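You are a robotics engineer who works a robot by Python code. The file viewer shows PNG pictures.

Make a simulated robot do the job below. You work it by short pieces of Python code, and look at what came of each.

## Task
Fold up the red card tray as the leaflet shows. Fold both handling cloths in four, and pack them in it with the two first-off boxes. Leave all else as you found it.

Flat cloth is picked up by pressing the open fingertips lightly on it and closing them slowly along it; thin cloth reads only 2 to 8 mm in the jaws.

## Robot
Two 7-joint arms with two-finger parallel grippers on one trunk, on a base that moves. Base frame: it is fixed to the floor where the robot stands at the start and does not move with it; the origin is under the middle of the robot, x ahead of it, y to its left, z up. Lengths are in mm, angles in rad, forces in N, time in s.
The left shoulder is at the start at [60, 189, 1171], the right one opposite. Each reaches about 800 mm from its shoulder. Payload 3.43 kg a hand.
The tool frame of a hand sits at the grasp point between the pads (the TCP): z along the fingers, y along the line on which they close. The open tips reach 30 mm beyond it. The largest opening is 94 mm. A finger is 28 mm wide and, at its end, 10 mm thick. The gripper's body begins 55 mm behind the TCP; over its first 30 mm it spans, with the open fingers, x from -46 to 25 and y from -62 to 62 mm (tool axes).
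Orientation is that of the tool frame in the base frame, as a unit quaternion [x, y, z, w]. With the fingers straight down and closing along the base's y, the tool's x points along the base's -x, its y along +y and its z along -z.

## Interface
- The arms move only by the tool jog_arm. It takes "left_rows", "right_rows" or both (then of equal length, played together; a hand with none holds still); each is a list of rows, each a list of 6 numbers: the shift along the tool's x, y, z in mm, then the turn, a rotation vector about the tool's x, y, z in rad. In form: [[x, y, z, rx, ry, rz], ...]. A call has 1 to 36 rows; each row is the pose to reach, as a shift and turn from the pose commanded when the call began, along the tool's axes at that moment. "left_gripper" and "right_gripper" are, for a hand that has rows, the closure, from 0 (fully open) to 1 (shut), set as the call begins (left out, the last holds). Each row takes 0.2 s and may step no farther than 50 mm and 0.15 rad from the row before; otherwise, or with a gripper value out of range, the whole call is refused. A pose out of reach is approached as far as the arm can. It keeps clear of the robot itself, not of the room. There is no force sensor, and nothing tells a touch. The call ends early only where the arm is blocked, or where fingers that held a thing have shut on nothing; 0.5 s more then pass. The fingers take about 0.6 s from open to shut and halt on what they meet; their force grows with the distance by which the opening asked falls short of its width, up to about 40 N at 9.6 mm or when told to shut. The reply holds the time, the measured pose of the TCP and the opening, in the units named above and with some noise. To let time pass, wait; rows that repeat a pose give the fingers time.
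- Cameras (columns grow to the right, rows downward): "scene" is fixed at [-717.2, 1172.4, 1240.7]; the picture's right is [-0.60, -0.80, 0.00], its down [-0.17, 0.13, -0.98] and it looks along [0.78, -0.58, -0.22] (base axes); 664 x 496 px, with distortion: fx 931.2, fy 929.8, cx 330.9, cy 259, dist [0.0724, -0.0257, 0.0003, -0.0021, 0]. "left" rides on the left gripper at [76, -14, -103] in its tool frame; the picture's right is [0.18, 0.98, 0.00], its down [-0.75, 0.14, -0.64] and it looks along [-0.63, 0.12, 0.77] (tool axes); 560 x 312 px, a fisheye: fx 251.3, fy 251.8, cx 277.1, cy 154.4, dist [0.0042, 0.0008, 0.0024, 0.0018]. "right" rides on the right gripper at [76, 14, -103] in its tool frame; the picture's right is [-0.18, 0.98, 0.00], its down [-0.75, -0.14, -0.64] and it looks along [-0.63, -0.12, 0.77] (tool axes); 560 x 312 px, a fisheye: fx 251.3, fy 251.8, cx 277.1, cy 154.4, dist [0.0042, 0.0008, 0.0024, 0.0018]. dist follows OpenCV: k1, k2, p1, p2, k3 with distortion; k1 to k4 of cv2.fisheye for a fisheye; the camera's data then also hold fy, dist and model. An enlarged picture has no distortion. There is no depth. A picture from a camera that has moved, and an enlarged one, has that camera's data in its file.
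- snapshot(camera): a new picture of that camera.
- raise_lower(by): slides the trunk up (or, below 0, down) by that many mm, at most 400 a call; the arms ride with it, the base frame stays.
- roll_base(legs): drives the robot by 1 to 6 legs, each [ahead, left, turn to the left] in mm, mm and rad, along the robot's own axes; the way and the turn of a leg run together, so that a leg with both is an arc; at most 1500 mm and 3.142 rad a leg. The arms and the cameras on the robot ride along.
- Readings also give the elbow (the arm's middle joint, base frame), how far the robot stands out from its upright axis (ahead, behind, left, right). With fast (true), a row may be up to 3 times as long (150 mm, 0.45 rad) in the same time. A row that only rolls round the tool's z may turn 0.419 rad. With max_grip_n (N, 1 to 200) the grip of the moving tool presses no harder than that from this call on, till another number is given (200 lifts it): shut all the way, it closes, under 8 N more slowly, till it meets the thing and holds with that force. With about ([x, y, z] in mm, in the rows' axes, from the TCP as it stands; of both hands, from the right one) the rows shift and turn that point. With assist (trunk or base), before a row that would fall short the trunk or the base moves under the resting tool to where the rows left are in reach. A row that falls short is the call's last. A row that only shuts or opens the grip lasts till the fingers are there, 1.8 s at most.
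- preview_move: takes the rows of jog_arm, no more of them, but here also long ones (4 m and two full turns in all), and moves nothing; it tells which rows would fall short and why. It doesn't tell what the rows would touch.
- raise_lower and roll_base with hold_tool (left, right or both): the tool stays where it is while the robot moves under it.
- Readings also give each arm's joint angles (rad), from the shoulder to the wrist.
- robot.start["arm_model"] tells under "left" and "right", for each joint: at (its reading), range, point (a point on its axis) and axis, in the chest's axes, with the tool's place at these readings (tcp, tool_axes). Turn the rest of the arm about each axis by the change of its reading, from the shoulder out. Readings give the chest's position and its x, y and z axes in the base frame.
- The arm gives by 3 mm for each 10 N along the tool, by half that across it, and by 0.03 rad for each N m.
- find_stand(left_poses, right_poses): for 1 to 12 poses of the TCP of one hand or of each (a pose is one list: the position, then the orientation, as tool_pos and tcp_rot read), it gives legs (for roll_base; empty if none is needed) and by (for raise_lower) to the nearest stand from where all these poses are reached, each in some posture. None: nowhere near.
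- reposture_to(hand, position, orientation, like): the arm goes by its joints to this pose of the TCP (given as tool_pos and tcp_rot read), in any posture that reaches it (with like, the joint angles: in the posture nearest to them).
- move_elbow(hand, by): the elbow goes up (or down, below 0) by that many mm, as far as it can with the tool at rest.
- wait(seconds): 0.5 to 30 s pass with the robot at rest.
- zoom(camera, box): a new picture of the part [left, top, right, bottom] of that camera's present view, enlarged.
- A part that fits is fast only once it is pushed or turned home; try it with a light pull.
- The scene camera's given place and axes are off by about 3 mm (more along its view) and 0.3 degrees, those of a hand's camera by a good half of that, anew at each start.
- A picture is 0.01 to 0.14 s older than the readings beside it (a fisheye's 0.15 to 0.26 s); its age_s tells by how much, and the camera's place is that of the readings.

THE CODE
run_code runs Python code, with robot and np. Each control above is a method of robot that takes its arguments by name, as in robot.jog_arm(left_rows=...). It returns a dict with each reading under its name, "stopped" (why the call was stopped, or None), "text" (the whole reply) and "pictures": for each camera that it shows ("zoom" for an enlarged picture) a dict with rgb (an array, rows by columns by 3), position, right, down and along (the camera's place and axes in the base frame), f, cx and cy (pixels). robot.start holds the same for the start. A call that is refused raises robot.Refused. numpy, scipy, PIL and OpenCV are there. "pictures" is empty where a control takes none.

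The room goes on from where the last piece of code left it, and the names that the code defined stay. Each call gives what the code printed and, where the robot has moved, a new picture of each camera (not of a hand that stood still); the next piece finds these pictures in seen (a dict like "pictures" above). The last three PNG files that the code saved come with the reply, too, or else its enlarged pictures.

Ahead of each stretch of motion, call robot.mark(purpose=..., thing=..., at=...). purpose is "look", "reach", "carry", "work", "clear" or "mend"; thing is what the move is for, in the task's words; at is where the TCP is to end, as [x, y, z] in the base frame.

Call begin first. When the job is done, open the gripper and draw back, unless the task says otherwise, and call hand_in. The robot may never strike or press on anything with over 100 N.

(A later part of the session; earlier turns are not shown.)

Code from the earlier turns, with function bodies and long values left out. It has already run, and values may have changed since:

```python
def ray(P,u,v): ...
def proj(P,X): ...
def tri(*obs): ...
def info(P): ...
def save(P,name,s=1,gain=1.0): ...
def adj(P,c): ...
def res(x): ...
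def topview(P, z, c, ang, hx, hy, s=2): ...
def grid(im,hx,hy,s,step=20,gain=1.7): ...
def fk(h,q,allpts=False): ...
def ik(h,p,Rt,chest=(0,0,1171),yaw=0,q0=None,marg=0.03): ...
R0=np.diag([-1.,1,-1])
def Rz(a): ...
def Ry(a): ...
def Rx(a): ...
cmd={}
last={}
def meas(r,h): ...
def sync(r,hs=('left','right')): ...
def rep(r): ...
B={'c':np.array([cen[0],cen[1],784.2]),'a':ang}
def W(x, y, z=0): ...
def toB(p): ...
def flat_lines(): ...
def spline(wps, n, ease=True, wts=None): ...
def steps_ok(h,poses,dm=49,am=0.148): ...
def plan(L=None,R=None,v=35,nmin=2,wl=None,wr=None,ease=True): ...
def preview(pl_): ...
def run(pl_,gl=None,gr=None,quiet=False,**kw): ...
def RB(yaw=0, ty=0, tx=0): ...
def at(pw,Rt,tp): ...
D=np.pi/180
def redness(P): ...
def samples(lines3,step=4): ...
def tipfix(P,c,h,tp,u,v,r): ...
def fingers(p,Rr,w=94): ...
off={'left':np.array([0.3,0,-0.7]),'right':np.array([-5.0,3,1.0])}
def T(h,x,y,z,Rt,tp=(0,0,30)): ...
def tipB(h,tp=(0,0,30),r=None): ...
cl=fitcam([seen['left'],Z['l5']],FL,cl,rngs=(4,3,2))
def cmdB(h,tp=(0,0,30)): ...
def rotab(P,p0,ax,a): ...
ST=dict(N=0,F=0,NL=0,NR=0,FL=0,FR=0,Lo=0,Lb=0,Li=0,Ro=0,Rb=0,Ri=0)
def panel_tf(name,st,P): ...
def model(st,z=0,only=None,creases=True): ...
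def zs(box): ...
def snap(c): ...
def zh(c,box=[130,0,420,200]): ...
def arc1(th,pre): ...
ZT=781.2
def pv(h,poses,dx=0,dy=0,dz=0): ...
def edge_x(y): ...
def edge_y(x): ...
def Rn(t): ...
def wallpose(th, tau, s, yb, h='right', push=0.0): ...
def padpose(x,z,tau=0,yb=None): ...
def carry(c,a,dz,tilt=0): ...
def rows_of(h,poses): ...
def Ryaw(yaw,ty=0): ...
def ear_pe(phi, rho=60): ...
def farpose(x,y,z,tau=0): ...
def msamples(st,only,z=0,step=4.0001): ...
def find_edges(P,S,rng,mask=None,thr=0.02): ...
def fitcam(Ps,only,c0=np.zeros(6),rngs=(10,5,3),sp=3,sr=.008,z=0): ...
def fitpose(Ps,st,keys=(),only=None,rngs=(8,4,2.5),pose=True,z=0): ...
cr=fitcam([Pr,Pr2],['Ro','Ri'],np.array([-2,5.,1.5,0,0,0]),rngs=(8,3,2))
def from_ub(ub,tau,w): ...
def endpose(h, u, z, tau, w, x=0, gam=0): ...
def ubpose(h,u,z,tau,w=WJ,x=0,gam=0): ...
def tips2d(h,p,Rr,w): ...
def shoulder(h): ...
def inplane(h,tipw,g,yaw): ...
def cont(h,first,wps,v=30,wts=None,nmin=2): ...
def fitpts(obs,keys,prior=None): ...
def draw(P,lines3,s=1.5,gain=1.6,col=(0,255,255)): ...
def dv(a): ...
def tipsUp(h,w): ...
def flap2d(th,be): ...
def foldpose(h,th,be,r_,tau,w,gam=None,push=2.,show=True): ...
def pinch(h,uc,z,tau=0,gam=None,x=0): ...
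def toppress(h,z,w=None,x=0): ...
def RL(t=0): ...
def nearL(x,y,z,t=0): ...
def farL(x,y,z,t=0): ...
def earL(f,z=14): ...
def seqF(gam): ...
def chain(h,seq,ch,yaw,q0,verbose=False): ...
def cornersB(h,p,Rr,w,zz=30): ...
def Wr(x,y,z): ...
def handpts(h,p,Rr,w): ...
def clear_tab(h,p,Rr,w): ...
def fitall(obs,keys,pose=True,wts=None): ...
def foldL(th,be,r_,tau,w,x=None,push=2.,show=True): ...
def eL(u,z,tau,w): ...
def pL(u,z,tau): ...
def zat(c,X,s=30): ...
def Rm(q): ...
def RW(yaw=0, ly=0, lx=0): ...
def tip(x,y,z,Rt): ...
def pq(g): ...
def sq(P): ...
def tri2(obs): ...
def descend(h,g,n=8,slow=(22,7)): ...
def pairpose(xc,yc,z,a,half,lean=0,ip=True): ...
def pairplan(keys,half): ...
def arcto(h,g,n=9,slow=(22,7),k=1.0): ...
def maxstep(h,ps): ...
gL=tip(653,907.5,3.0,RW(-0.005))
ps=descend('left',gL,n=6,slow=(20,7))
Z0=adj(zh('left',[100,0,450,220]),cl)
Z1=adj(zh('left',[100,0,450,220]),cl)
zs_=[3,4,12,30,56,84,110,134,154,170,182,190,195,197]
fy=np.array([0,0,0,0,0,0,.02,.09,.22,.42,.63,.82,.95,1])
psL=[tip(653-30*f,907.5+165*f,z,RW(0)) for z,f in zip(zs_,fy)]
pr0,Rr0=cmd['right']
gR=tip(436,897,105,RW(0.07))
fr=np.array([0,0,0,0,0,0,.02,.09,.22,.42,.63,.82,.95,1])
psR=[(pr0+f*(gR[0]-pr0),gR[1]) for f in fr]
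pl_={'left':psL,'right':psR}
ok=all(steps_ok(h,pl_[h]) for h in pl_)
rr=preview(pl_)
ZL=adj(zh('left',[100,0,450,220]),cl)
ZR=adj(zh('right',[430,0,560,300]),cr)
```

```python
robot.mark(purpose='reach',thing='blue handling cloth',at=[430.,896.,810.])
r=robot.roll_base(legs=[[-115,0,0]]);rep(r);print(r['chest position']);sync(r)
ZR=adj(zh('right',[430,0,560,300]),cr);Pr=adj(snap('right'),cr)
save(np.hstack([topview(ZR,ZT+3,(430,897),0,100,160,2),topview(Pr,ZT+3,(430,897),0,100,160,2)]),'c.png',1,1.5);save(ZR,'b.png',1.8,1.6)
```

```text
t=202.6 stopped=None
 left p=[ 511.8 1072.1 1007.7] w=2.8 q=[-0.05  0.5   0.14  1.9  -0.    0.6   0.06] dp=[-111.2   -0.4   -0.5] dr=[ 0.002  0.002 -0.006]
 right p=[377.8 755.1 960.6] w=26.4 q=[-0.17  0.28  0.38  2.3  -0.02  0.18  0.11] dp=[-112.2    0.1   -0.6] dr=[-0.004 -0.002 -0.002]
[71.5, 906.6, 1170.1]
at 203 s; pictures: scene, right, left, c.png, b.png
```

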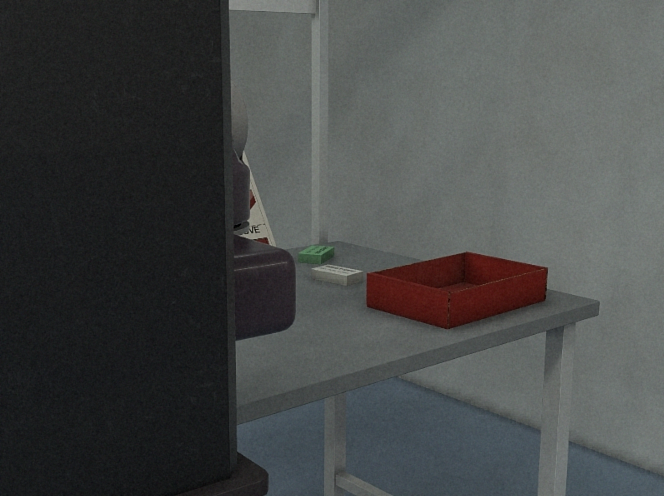

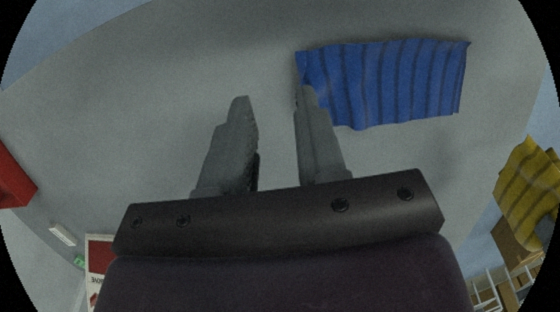

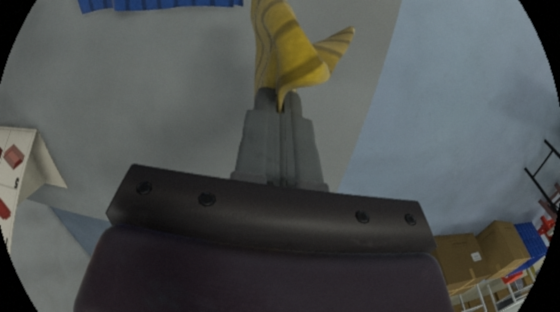

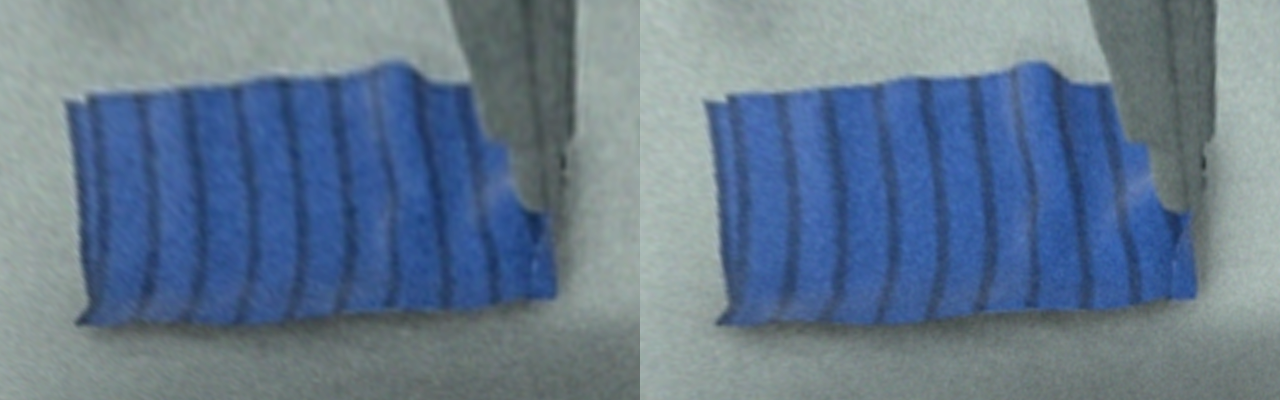

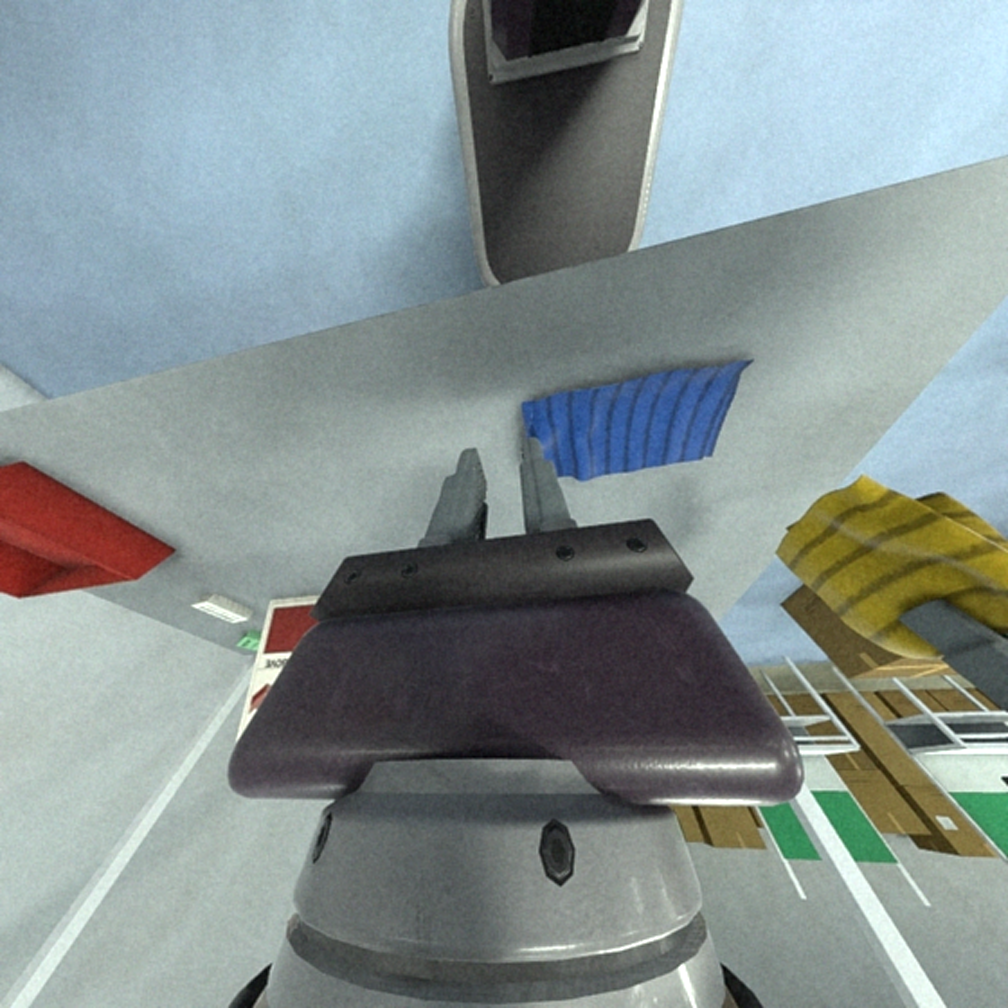

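```python
gR=tip(431,897,-2.0,RW(0.05))
ps=arcto('right',gR,n=9,slow=(20,7));print(steps_ok('right',ps));rr=preview({'right':ps})
if steps_ok('right',ps) and 'every row' in rr['text']:
    robot.mark(purpose='reach',thing='blue handling cloth',at=[float(v) for v in gR[0]])
    r=run({'right':ps},gr=1-64/94)
    Z0=adj(zh('right',[100,0,450,220]),cr)
    dz=meas(r,'right')[0][2]-gR[0][2]
    if dz>1.4:
        robot.mark(purpose='work',thing='blue handling cloth',at=[float(v) for v in gR[0]])
        r=run({'right':[gR]*2},gr=1.0,max_grip_n=7.5)
    Z1=adj(zh('right',[100,0,450,220]),cr)
    save(Z0,'a.png',1.5,1.6);save(Z1,'b.png',1.5,1.6)
    save(np.hstack([topview(Z0,ZT+2,(436,897),0,100,170,1.8),topview(Z1,ZT+2,(436,897),0,100,170,1.8)]),'c.png',1,1.5)
```

```text
True
preview: every row is in reach
t=204.8 stopped=None
 left p=[ 510.6 1072.5 1008.1] w=2.8 q=[-0.05  0.49  0.14  1.91 -0.    0.6   0.06] dp=[-1.2  0.4  0.4] dr=[-0.002 -0.002 -0.   ]
 right p=[430.6 897.7 811.7] w=64.0 q=[-0.55  0.88  0.41  1.73 -0.    0.11  0.49] dp=[-0.4  0.7  2.5] dr=[ 0.002 -0.004 -0.002]
right joints allow a turn about the tool's z of: [2.443, -3.491]
t=209.8 stopped=None
 left p=[ 510.9 1072.5 1008.1] w=2.8 q=[-0.05  0.49  0.14  1.91 -0.    0.6   0.06] dp=[-0.9  0.4  0.4] dr=[-0.    -0.002 -0.   ]
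 right p=[430.7 898.  811.7] w=2.8 q=[-0.55  0.88  0.42  1.73 -0.02  0.11  0.52] dp=[-0.3  1.   2.5] dr=[ 0.002 -0.008 -0.004]
right joints allow a turn about the tool's z of: [2.443, -3.491]
at 210 s; pictures: scene, right, a.png, b.png, c.png
```

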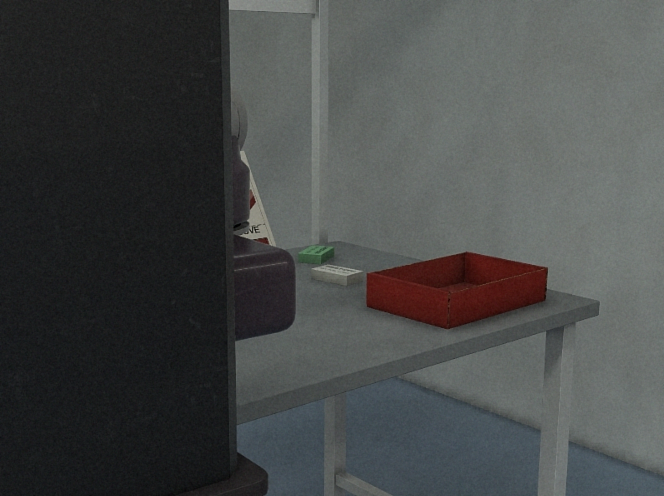

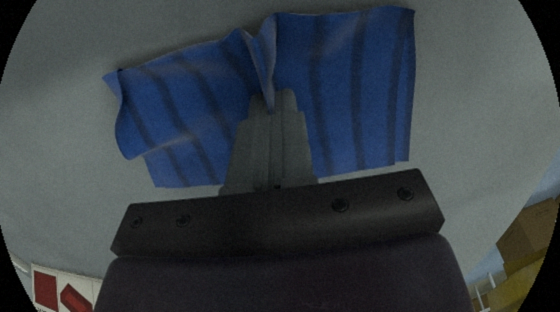

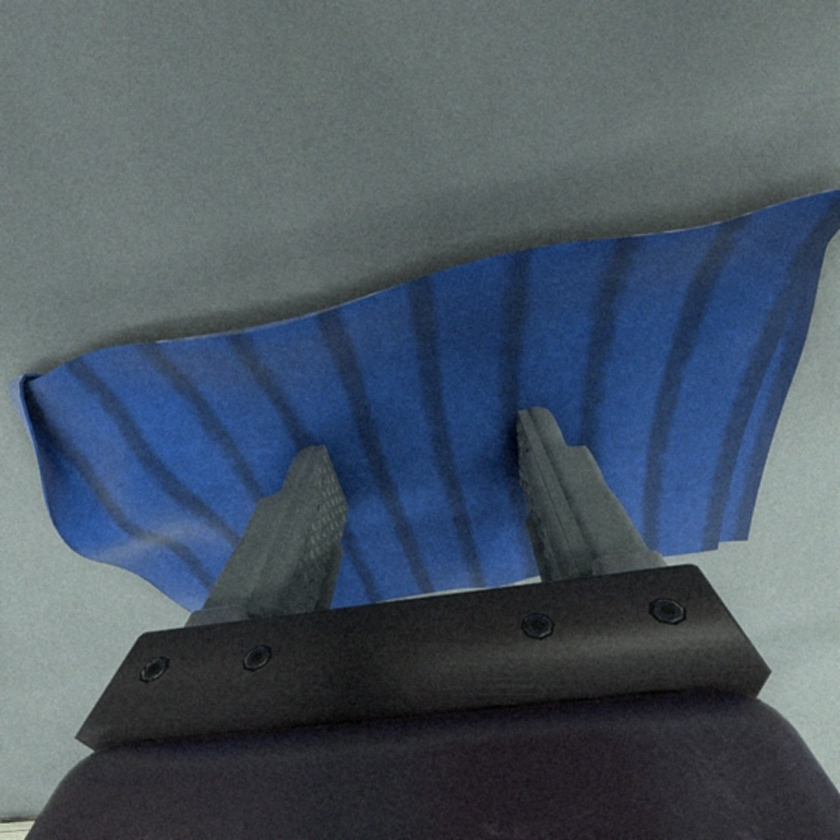

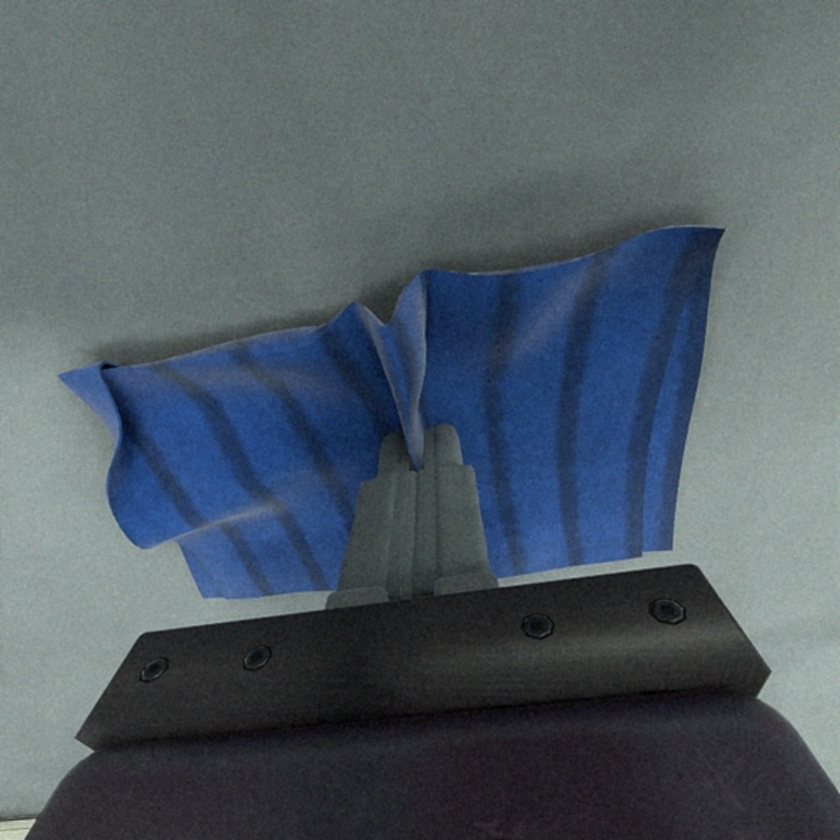

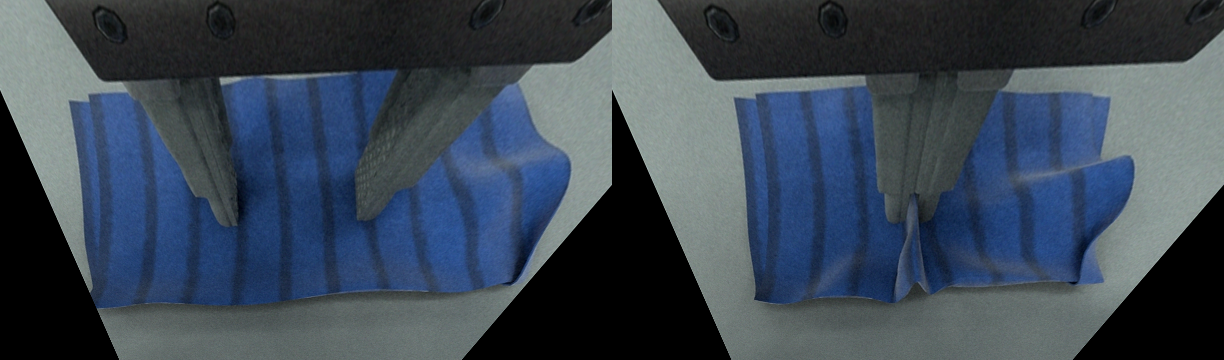

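```python
zs_=[6,24,50,78,106,132,153,170,182,190,194,195]
fy=np.array([0,0,0,0,0,.02,.1,.26,.48,.72,.92,1])
psR=[tip(431+65*f,897-150*f,z,RW(0.05)) for z,f in zip(zs_,fy)]
ok=steps_ok('right',psR);rr=preview({'right':psR})
if ok and 'every row' in rr['text']:
    robot.mark(purpose='work',thing='blue handling cloth',at=[float(v) for v in psR[-1][0]])
    r=run({'right':psR},gr=1.0,max_grip_n=20)
    ZL=adj(zh('left',[0,0,130,300]),cl);ZR=adj(zh('right',[430,0,560,300]),cr)
    save(ZL,'a.png',1.8,1.6);save(ZR,'b.png',1.8,1.6)
# stands for laying in the tray
def layposes(h,y0,y1,lean=38,xo=0,z1=17):
    s=np.sign(y1-y0);o=[]
    for f,z,l in[(0,195,0),(0,125,.15),(.1,102,.35),(.45,60,.7),(.85,26,.97),(1,z1,1)]:
        Rt=Rz(B['a'])@Rx(-s*l*lean*D)@R0
        o.append(T(h,xo,y0+f*(y1-y0),z,Rt))
    return o
for bx,by in[(-30,-45),(0,-45),(30,-45),(60,-45)]:
    ch=np.array([bx,by,1170.])
    for h,(y0,y1) in(('left',(-125,-25)),('right',(125,25))):
        Q,e,m=chain(h,layposes(h,y0,y1),ch,0,r[h+'_joint angles']);print(bx,by,h,round(e,1),m.round(2),'j5',Q[:,4].round(2),'j6',Q[:,5].round(2))
```

```text
preview: every row is in reach
t=212.8 stopped=None
 left p=[ 510.9 1072.3 1008.1] w=2.8 q=[-0.05  0.49  0.14  1.91 -0.    0.6   0.06] dp=[-0.9  0.2  0.4] dr=[-0.    -0.002 -0.   ]
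 right p=[ 494.8  747.5 1006.9] w=2.4 q=[-0.09  0.42  0.24  1.9  -0.    0.58  0.04] dp=[-1.2  0.5  0.7] dr=[-0.002  0.002 -0.002]
right joints allow a turn about the tool's z of: [2.967, -2.967]
-30 -45 left 23.4 [1.67 1.41 0.24 1.06 1.6  0.03 2.13] j5 [0.   0.1  0.29 0.87 1.24 1.26] j6 [0.93 0.93 0.73 0.56 0.65 0.68]
-30 -45 right 15.7 [1.65 1.36 0.24 1.17 1.82 0.03 2.19] j5 [0.   0.12 0.32 0.79 1.04 1.04] j6 [0.93 0.87 0.73 0.66 0.77 0.79]
0 -45 left 13.8 [1.64 1.35 0.24 1.12 1.48 0.03 1.99] j5 [0.   0.11 0.33 1.   1.37 1.38] j6 [0.93 0.81 0.62 0.5  0.62 0.65]
0 -45 right 6.4 [1.61 1.34 0.24 1.09 1.71 0.03 2.04] j5 [0.   0.13 0.36 0.91 1.15 1.15] j6 [0.93 0.77 0.63 0.58 0.71 0.74]
30 -45 left 4.8 [1.6  1.21 0.24 1.02 1.38 0.03 1.88] j5 [0.   0.12 0.37 1.14 1.47 1.48] j6 [0.93 0.71 0.53 0.45 0.61 0.64]
30 -45 right 0.0 [1.58 1.15 0.51 1.12 1.68 0.04 2.03] j5 [0.   0.14 0.4  0.96 1.18 1.18] j6 [0.92 0.69 0.56 0.55 0.7  0.73]
60 -45 left 0.0 [1.57 0.95 0.45 1.04 1.43 0.06 1.96] j5 [0.   0.12 0.41 1.14 1.43 1.43] j6 [0.9  0.64 0.46 0.44 0.61 0.64]
60 -45 right 0.0 [1.54 1.02 0.55 1.07 1.61 0.11 1.95] j5 [0.   0.15 0.45 1.05 1.25 1.25] j6 [0.85 0.62 0.49 0.51 0.68 0.7 ]
at 213 s; pictures: scene, right, a.png, b.png
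```

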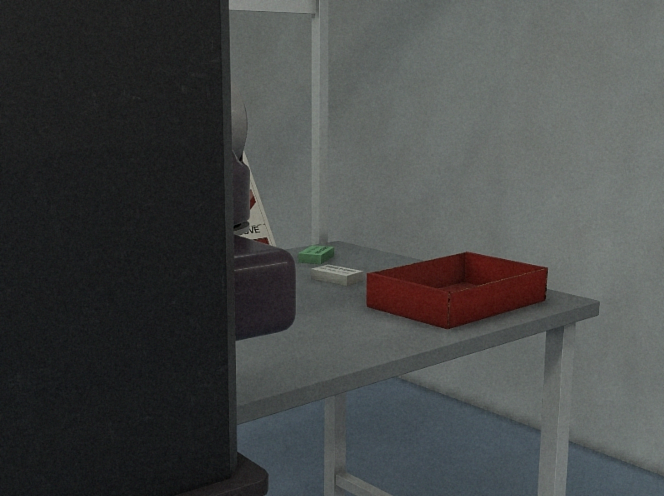

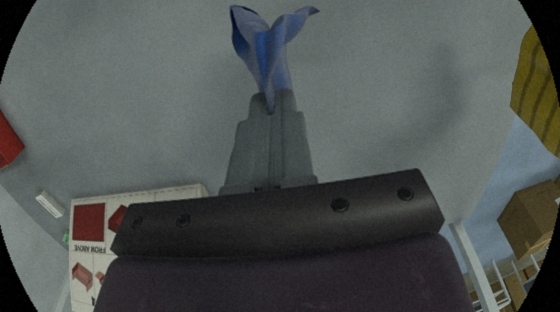

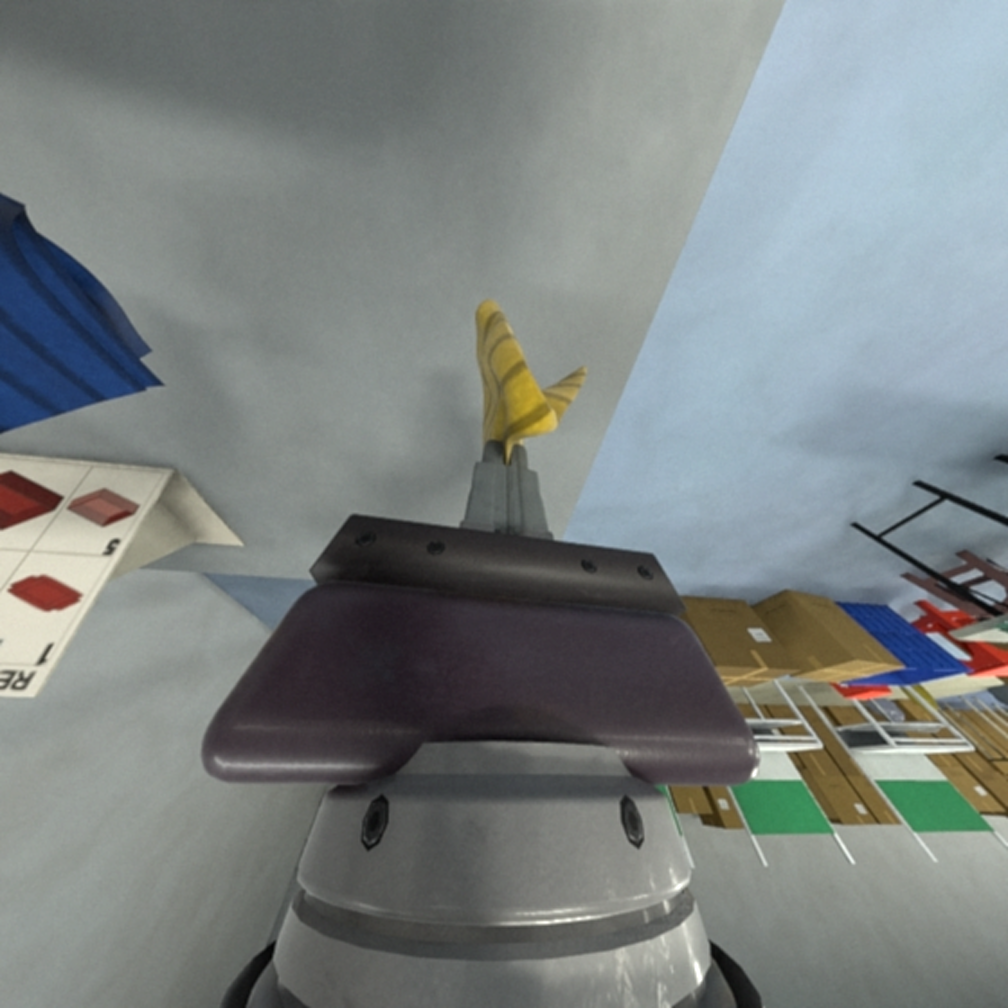

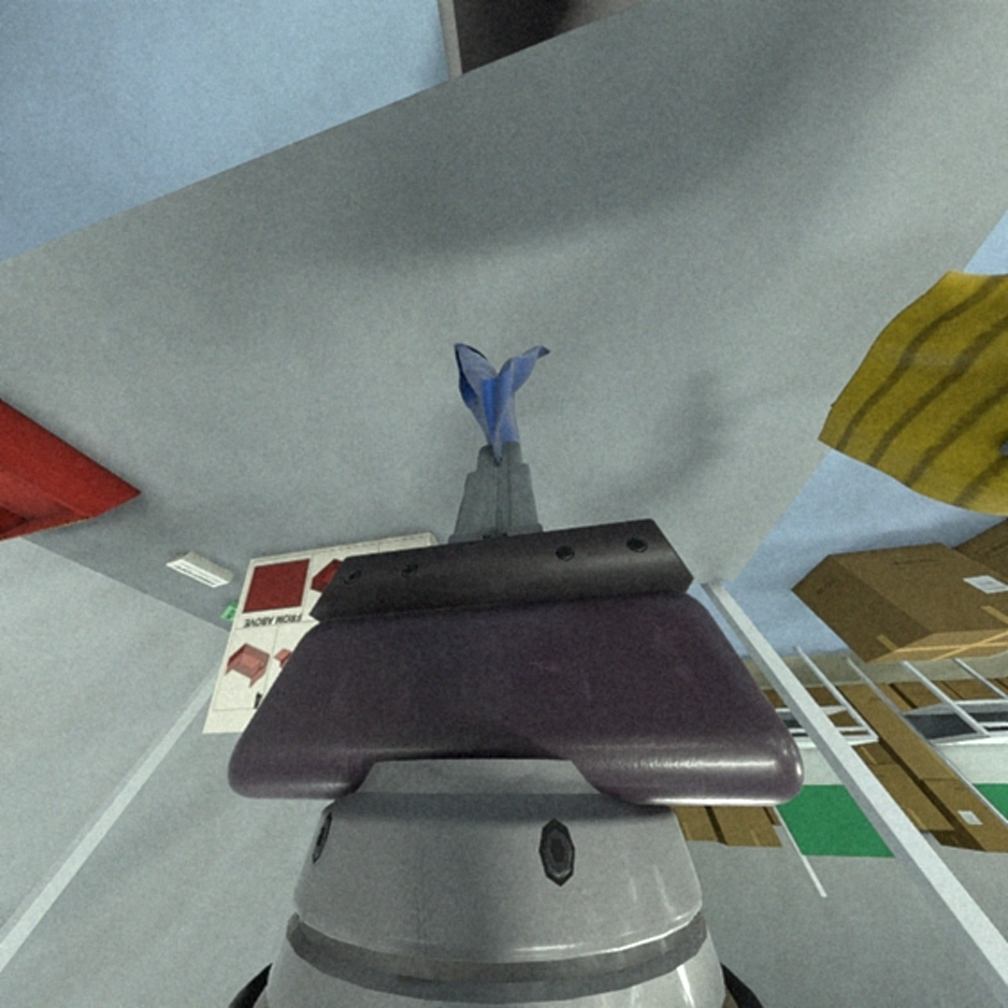

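```python
def laykeys(s,lean=42,yend=32):
    # s=+1: enters over the left wall, moves to the right; rows of (y', z, lean)
    K=[(182,165,.0),(176,138,.12),(160,119,.3),(138,107,.48),(114,98,.64),(92,89,.78),(72,77,.89),(57,60,.96),(46,42,1),(38,27,1),(yend,19,1)]
    return [(s*y,z,l*lean) for y,z,l in K]
def laypose(h,s,y,z,l,xo=0): return T(h,xo,y,z,Rz(B['a'])@Rx(s*l*D)@R0)
for h,s,cands in(('right',1,[(30,300),(30,200),(30,120),(60,200),(0,120),(60,120)]),('left',-1,[(30,-300),(30,-200),(60,-200),(60,-130),(30,-130),(90,-130)])):
    seq=[laypose(h,s,*k_) for k_ in laykeys(s)]+[laypose(h,s,-s*5,28,42)]
    for bx,by in cands:
        Q,e,m=chain(h,seq,np.array([bx,by,1170.]),0,r[h+'_joint angles']);print(h,bx,by,round(e,1),m.round(2),'j5',Q[::2,4].round(2),'j6',Q[::2,5].round(2))
```

```text
right 30 300 41.2 [1.62 0.84 0.24 0.75 2.18 0.03 1.81] j5 [0.   0.42 0.61 0.66 0.68 0.67] j6 [0.54 0.54 0.79 0.93 0.93 0.93]
right 30 200 15.3 [1.78 0.89 0.24 0.82 2.04 0.03 1.82] j5 [0.   0.47 0.77 0.8  0.82 0.81] j6 [0.59 0.5  0.69 0.89 0.93 0.93]
right 30 120 0.0 [1.76 0.98 0.56 0.93 1.91 0.03 1.85] j5 [0.   0.46 0.88 0.96 0.95 0.93] j6 [0.67 0.5  0.63 0.81 0.9  0.91]
right 60 200 6.7 [1.74 0.82 0.24 0.71 2.02 0.03 1.77] j5 [0.   0.54 0.83 0.83 0.82 0.8 ] j6 [0.52 0.44 0.64 0.85 0.93 0.93]
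right 0 120 7.4 [1.79 1.07 0.24 1.03 1.94 0.03 1.91] j5 [0.   0.4  0.8  0.9  0.93 0.91] j6 [0.74 0.58 0.68 0.86 0.93 0.93]
right 60 120 0.0 [1.73 0.86 0.67 0.83 1.86 0.04 1.79] j5 [0.   0.53 0.95 1.   0.98 0.96] j6 [0.6  0.44 0.59 0.78 0.87 0.87]
left 30 -300 1.7 [1.72 1.01 0.24 0.87 1.92 0.03 1.85] j5 [0.   0.46 0.87 0.94 0.93 0.91] j6 [0.66 0.5  0.63 0.82 0.91 0.91]
left 30 -200 0.0 [1.78 1.01 0.51 0.95 1.69 0.12 1.82] j5 [0.   0.42 1.   1.16 1.17 1.16] j6 [0.76 0.5  0.55 0.72 0.81 0.81]
left 60 -200 0.0 [1.75 0.87 0.54 0.85 1.65 0.14 1.74] j5 [0.   0.49 1.09 1.21 1.21 1.19] j6 [0.69 0.43 0.52 0.71 0.79 0.79]
left 60 -130 0.0 [1.62 0.87 0.49 0.95 1.48 0.16 1.75] j5 [0.   0.41 1.13 1.35 1.38 1.37] j6 [0.8  0.47 0.48 0.66 0.75 0.75]
left 30 -130 0.0 [1.65 1.01 0.45 1.03 1.53 0.08 1.82] j5 [0.   0.36 1.03 1.28 1.33 1.32] j6 [0.88 0.55 0.51 0.67 0.76 0.76]
left 90 -130 0.0 [1.58 0.7  0.52 0.87 1.46 0.19 1.71] j5 [0.   0.47 1.2  1.38 1.41 1.39] j6 [0.73 0.4  0.46 0.65 0.74 0.75]
at 213 s; pictures: none, as the robot has not moved
```

```python
robot.mark(purpose='carry',thing='both handling cloths',at=[490.,-78.,1007.])
r=robot.roll_base(legs=[[-18,-826,0]]);rep(r);print(r['chest position'],r['chest axes']);sync(r)
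Pc=zs([330,170,640,380]);Pr=adj(snap('right'),cr);Pl=adj(snap('left'),cl)
on=['Lo','Ro','N','F']
save(draw(Pc,model(ST,z=-3,only=on)+fingers(*meas(r,'left'),2)+fingers(*meas(r,'right'),2)),'a.png');save(draw(Pl,model(ST,z=-3,only=on),2),'b.png');save(draw(Pr,model(ST,z=-3,only=on),2),'c.png')
```

```text
t=217.5 stopped=None
 left p=[ 482.1  243.8 1008. ] w=2.8 q=[-0.05  0.49  0.14  1.91 -0.    0.6   0.06] dp=[ -29.7 -828.3    0.3] dr=[-0.002 -0.002 -0.006]
 right p=[ 463.6  -81.1 1007. ] w=2.4 q=[-0.09  0.42  0.24  1.9  -0.    0.58  0.04] dp=[ -32.4 -828.1    0.8] dr=[-0.002  0.002 -0.012]
[40.9, 81.6, 1169.9] [[0.9998, -0.0178, -0.0017], [0.0178, 0.9998, -0.0009], [0.0017, 0.0009, 1.0]]
at 218 s; pictures: scene, right, left, a.png, b.png, c.png
```

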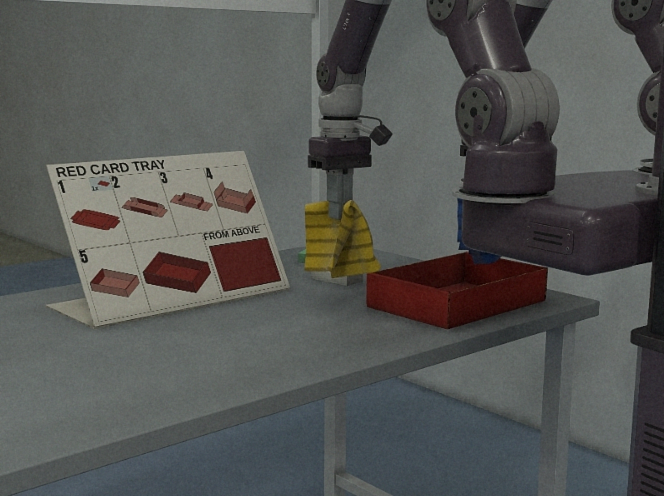

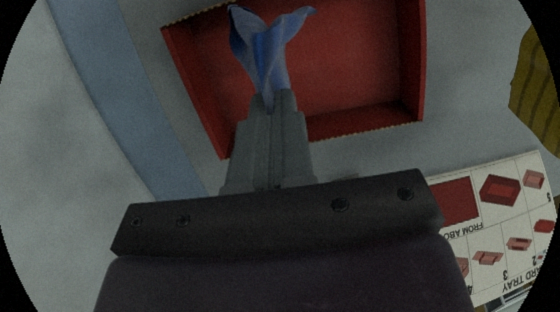

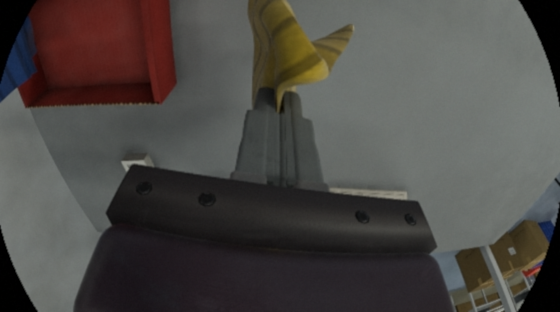

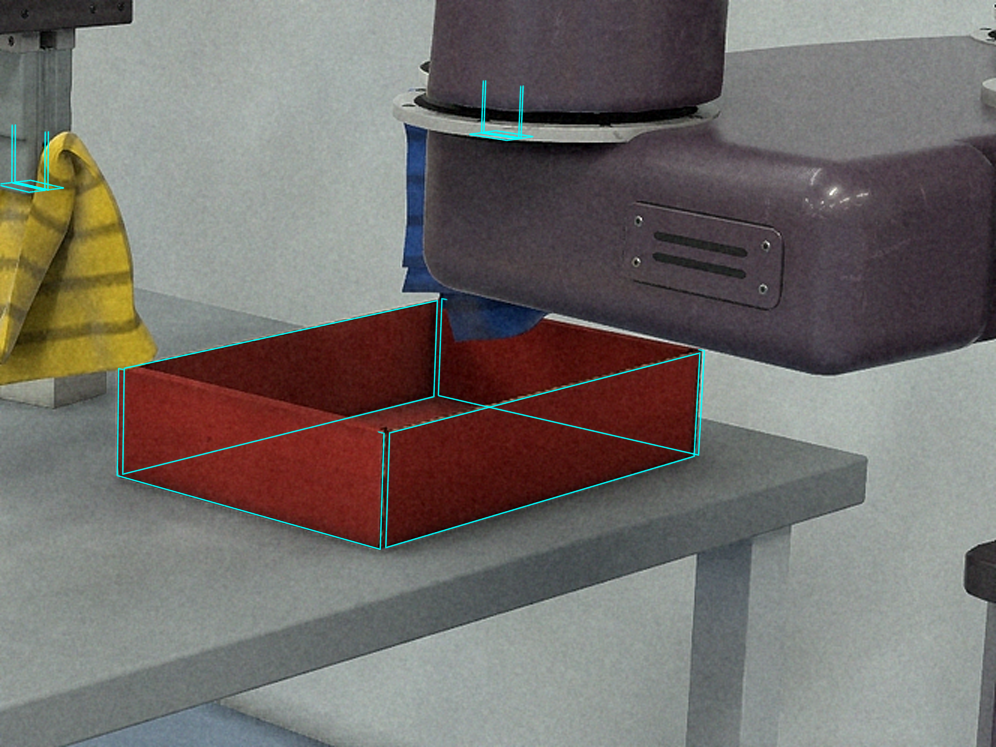

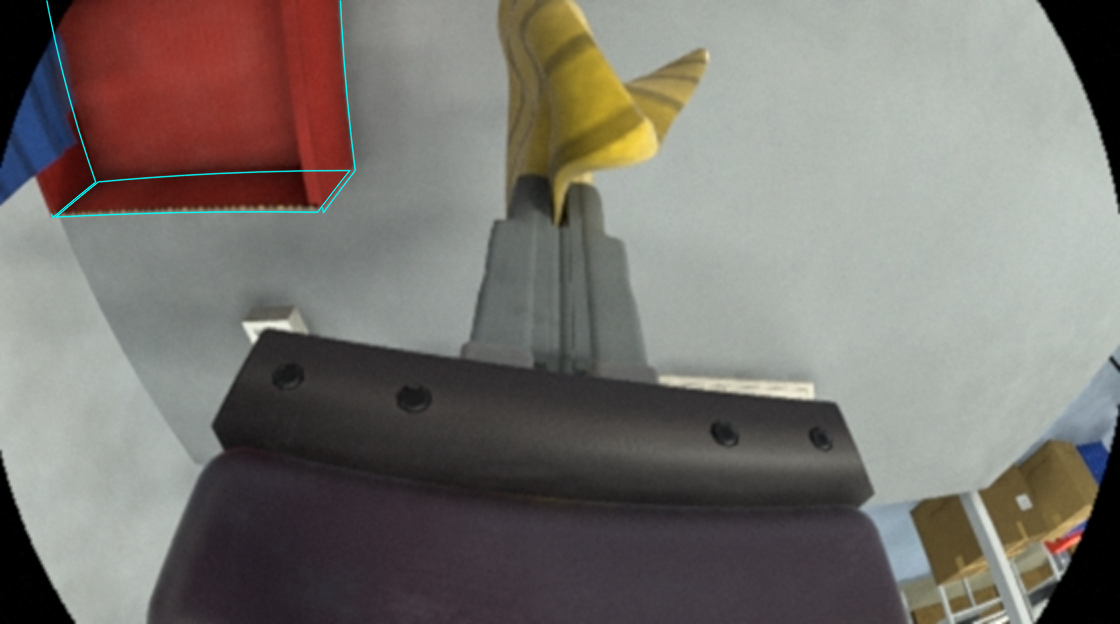

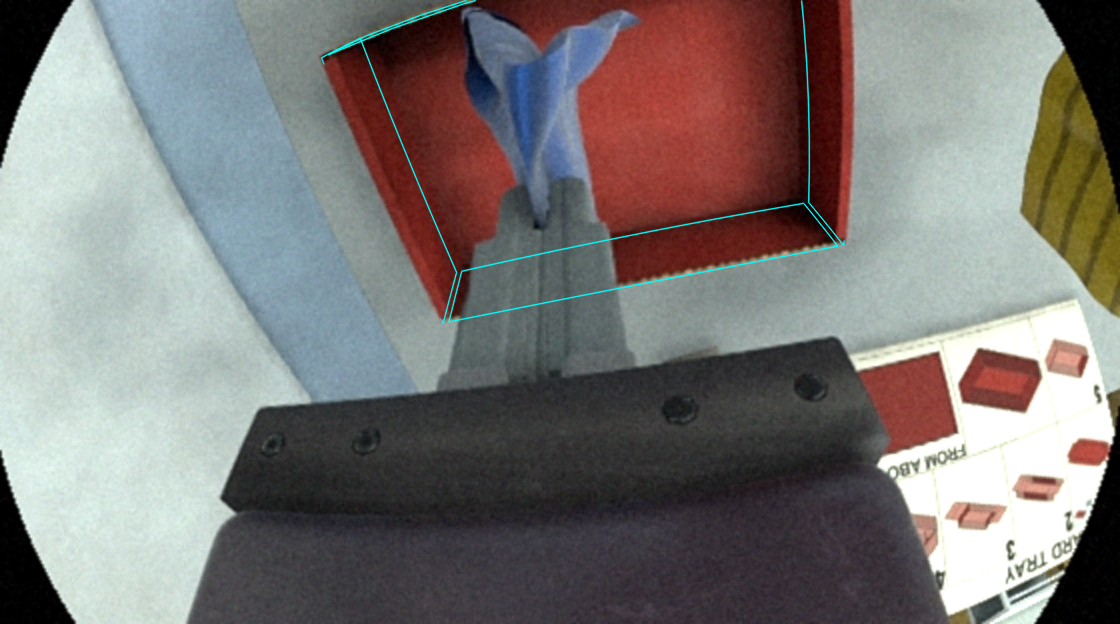

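```python
P1=zs([285,180,405,290]);save(P1,'a.png',1.5,2)
P2=zh('left',[220,0,380,130]);save(P2,'b.png',1.5,1.6)
P3=zh('right',[200,0,340,130]);save(P3,'c.png',1.5,1.8)
```

```text
at 219 s; pictures: a.png, b.png, c.png
```

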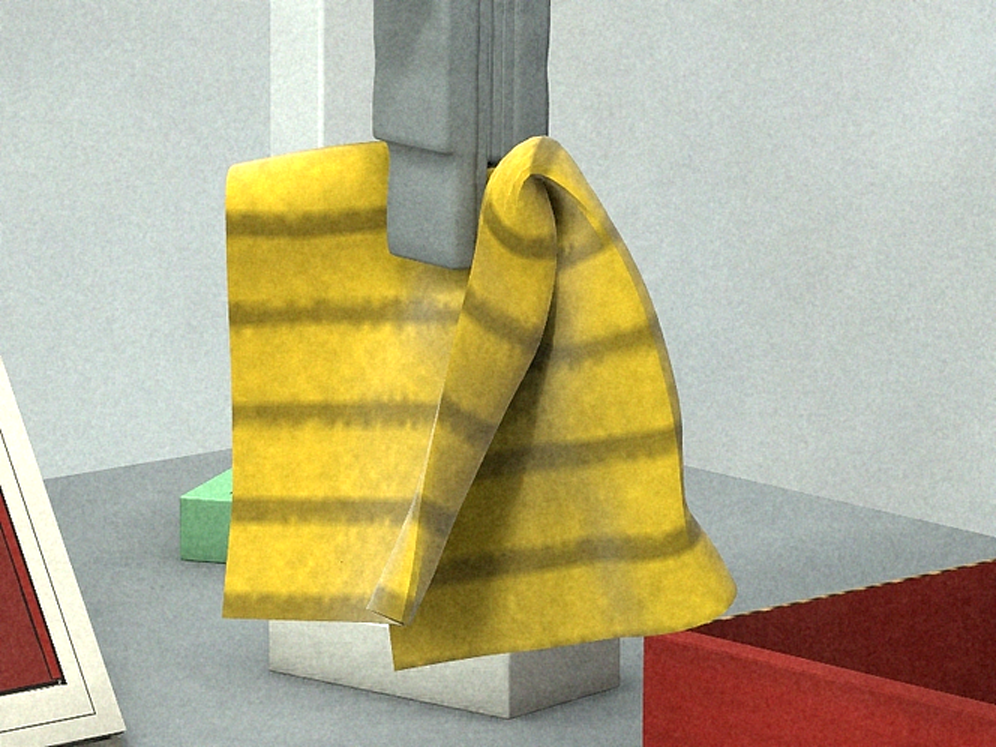

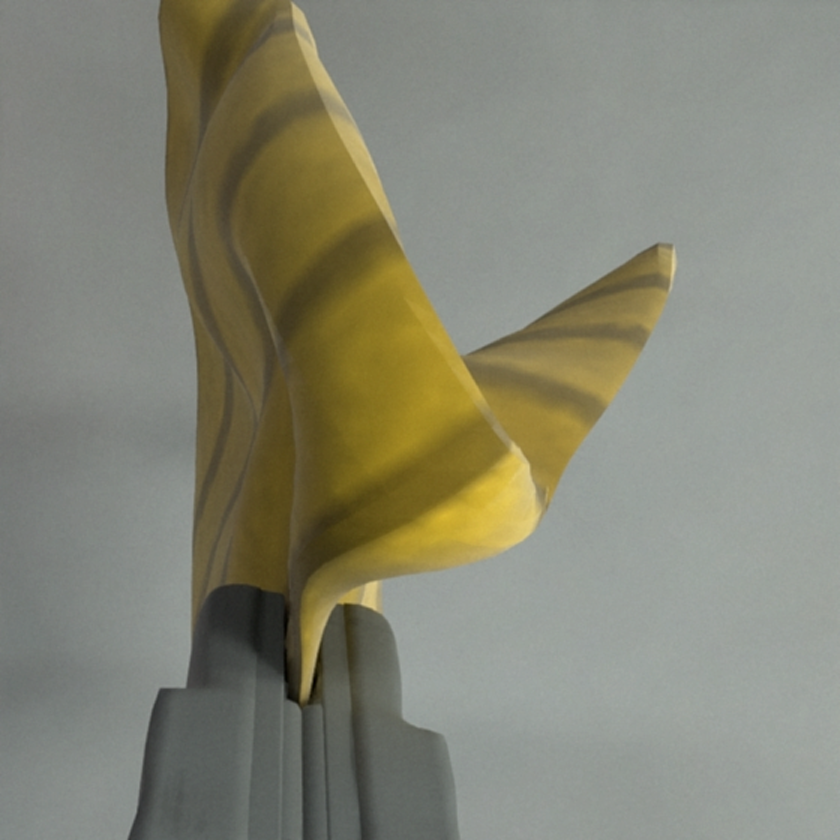

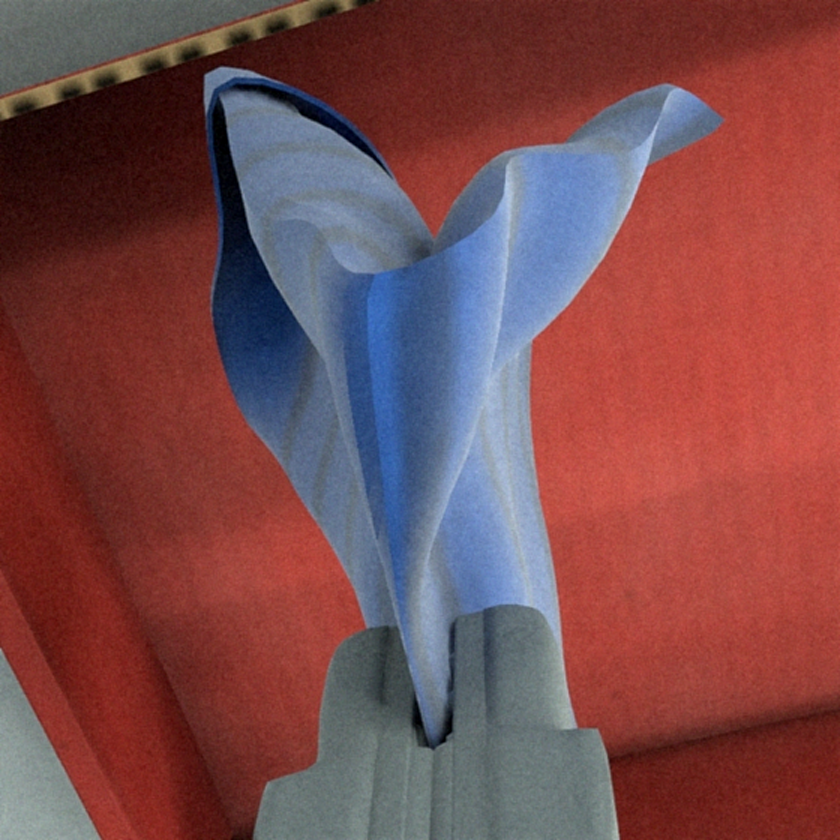

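```python
k=1/1.5;P2c=adj(P2,cl);pL_,RL_=meas(last['r'],'left');t0=pL_+RL_@np.array([0,0,30.])
for n,a,b in[('flare corner',(372,608),(665,245)),('top corner',(535,165),(535,500))]:
    X,e=tri2([(P1,a[0]*k,a[1]*k),(P2c,b[0]*k,b[1]*k)]);print(n,(X-t0).round(),round(e,1))
def onplane(P,u,v,p0,n):
    o,d=ray(P,u,v);return o+d*((p0-o)@n)/(d@n)
for n,a in[('far top',(228,168)),('far bottom',(223,617)),('near bottom',(735,600)),('back layer bottom',(396,668))]:
    print(n,(onplane(P1,a[0]*k,a[1]*k,t0,np.array([0,1.,0]))-t0).round())
```

```text
flare corner [-49.  57. -74.] 4.4
top corner [-44.  14.  29.] 2.8
far top [96. -0.  8.]
far bottom [  99.   -0. -110.]
near bottom [-107.   -0.  -67.]
back layer bottom [  24.   -0. -109.]
at 219 s; pictures: none, as the robot has not moved
```

```python
off['right']=np.array([-2.,2.,1.5]);off['left']=np.array([0.3,0,-2.5])
print(tipB('right'),tipB('left'))
KB=[(-26,-18,194,0),(-25,18,194,0),(-24,60,193,0),(-23,102,191,0),(-22,140,186,0),(-21,167,175,0),(-20,178,158,2),(-19,174,137,7),(-17,159,119,13),(-13,138,107,20),(-8,114,98,27),(-3,92,89,33),(1,72,77,38),(4,57,60,41),(5,46,42,42),(5,37,27,42),(5,30,20,42)]
psR=[laypose('right',1,y,z,l,x) for x,y,z,l in KB]
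pl0,Rl0=cmd['left'];fl=np.interp(np.arange(1,len(KB)+1),[0,1,2,3,4,5],[0,.15,.45,.75,.93,1])
psL=[(pl0+f*np.array([-10,80,0]),Rl0) for f in fl]
pl_={'left':psL,'right':psR};ok=all(steps_ok(h,pl_[h]) for h in pl_);print(ok,maxstep('right',psR));rr=preview(pl_)
if ok and 'every row' in rr['text']:
    robot.mark(purpose='carry',thing='blue handling cloth',at=[float(v) for v in psR[-1][0]])
    r=run(pl_)
    ZR=adj(zh('right',[100,0,450,220]),cr);ZL=adj(zh('left',[0,0,130,300]),cl)
    save(ZR,'a.png',1.5,1.8);save(ZL,'b.png',1.8,1.8);save(zs([350,200,570,350]),'c.png',1.5,2)
```

```text
[-30.911 -31.861 194.3  ] [ 21.447 287.757 191.3  ]
True [42.059  0.122]
preview: every row is in reach
t=223.0 stopped=None
 left p=[ 471.9  322.8 1008.7] w=2.8 q=[ 0.16  0.47  0.16  1.93  0.    0.58 -0.16] dp=[-0.2 -1.   0.7] dr=[0. 0. 0.]
 right p=[495.  -36.8 825.3] w=2.4 q=[ 0.14  1.    0.56  1.24  1.01  0.87 -1.14] dp=[-0.2 -0.7  0.3] dr=[-0.002 -0.003  0.   ]
left joints allow a turn about the tool's z of: [2.793, -3.142] right joints allow a turn about the tool's z of: [4.189, -1.92]
at 223 s; pictures: scene, right, left, a.png, b.png, c.png
```

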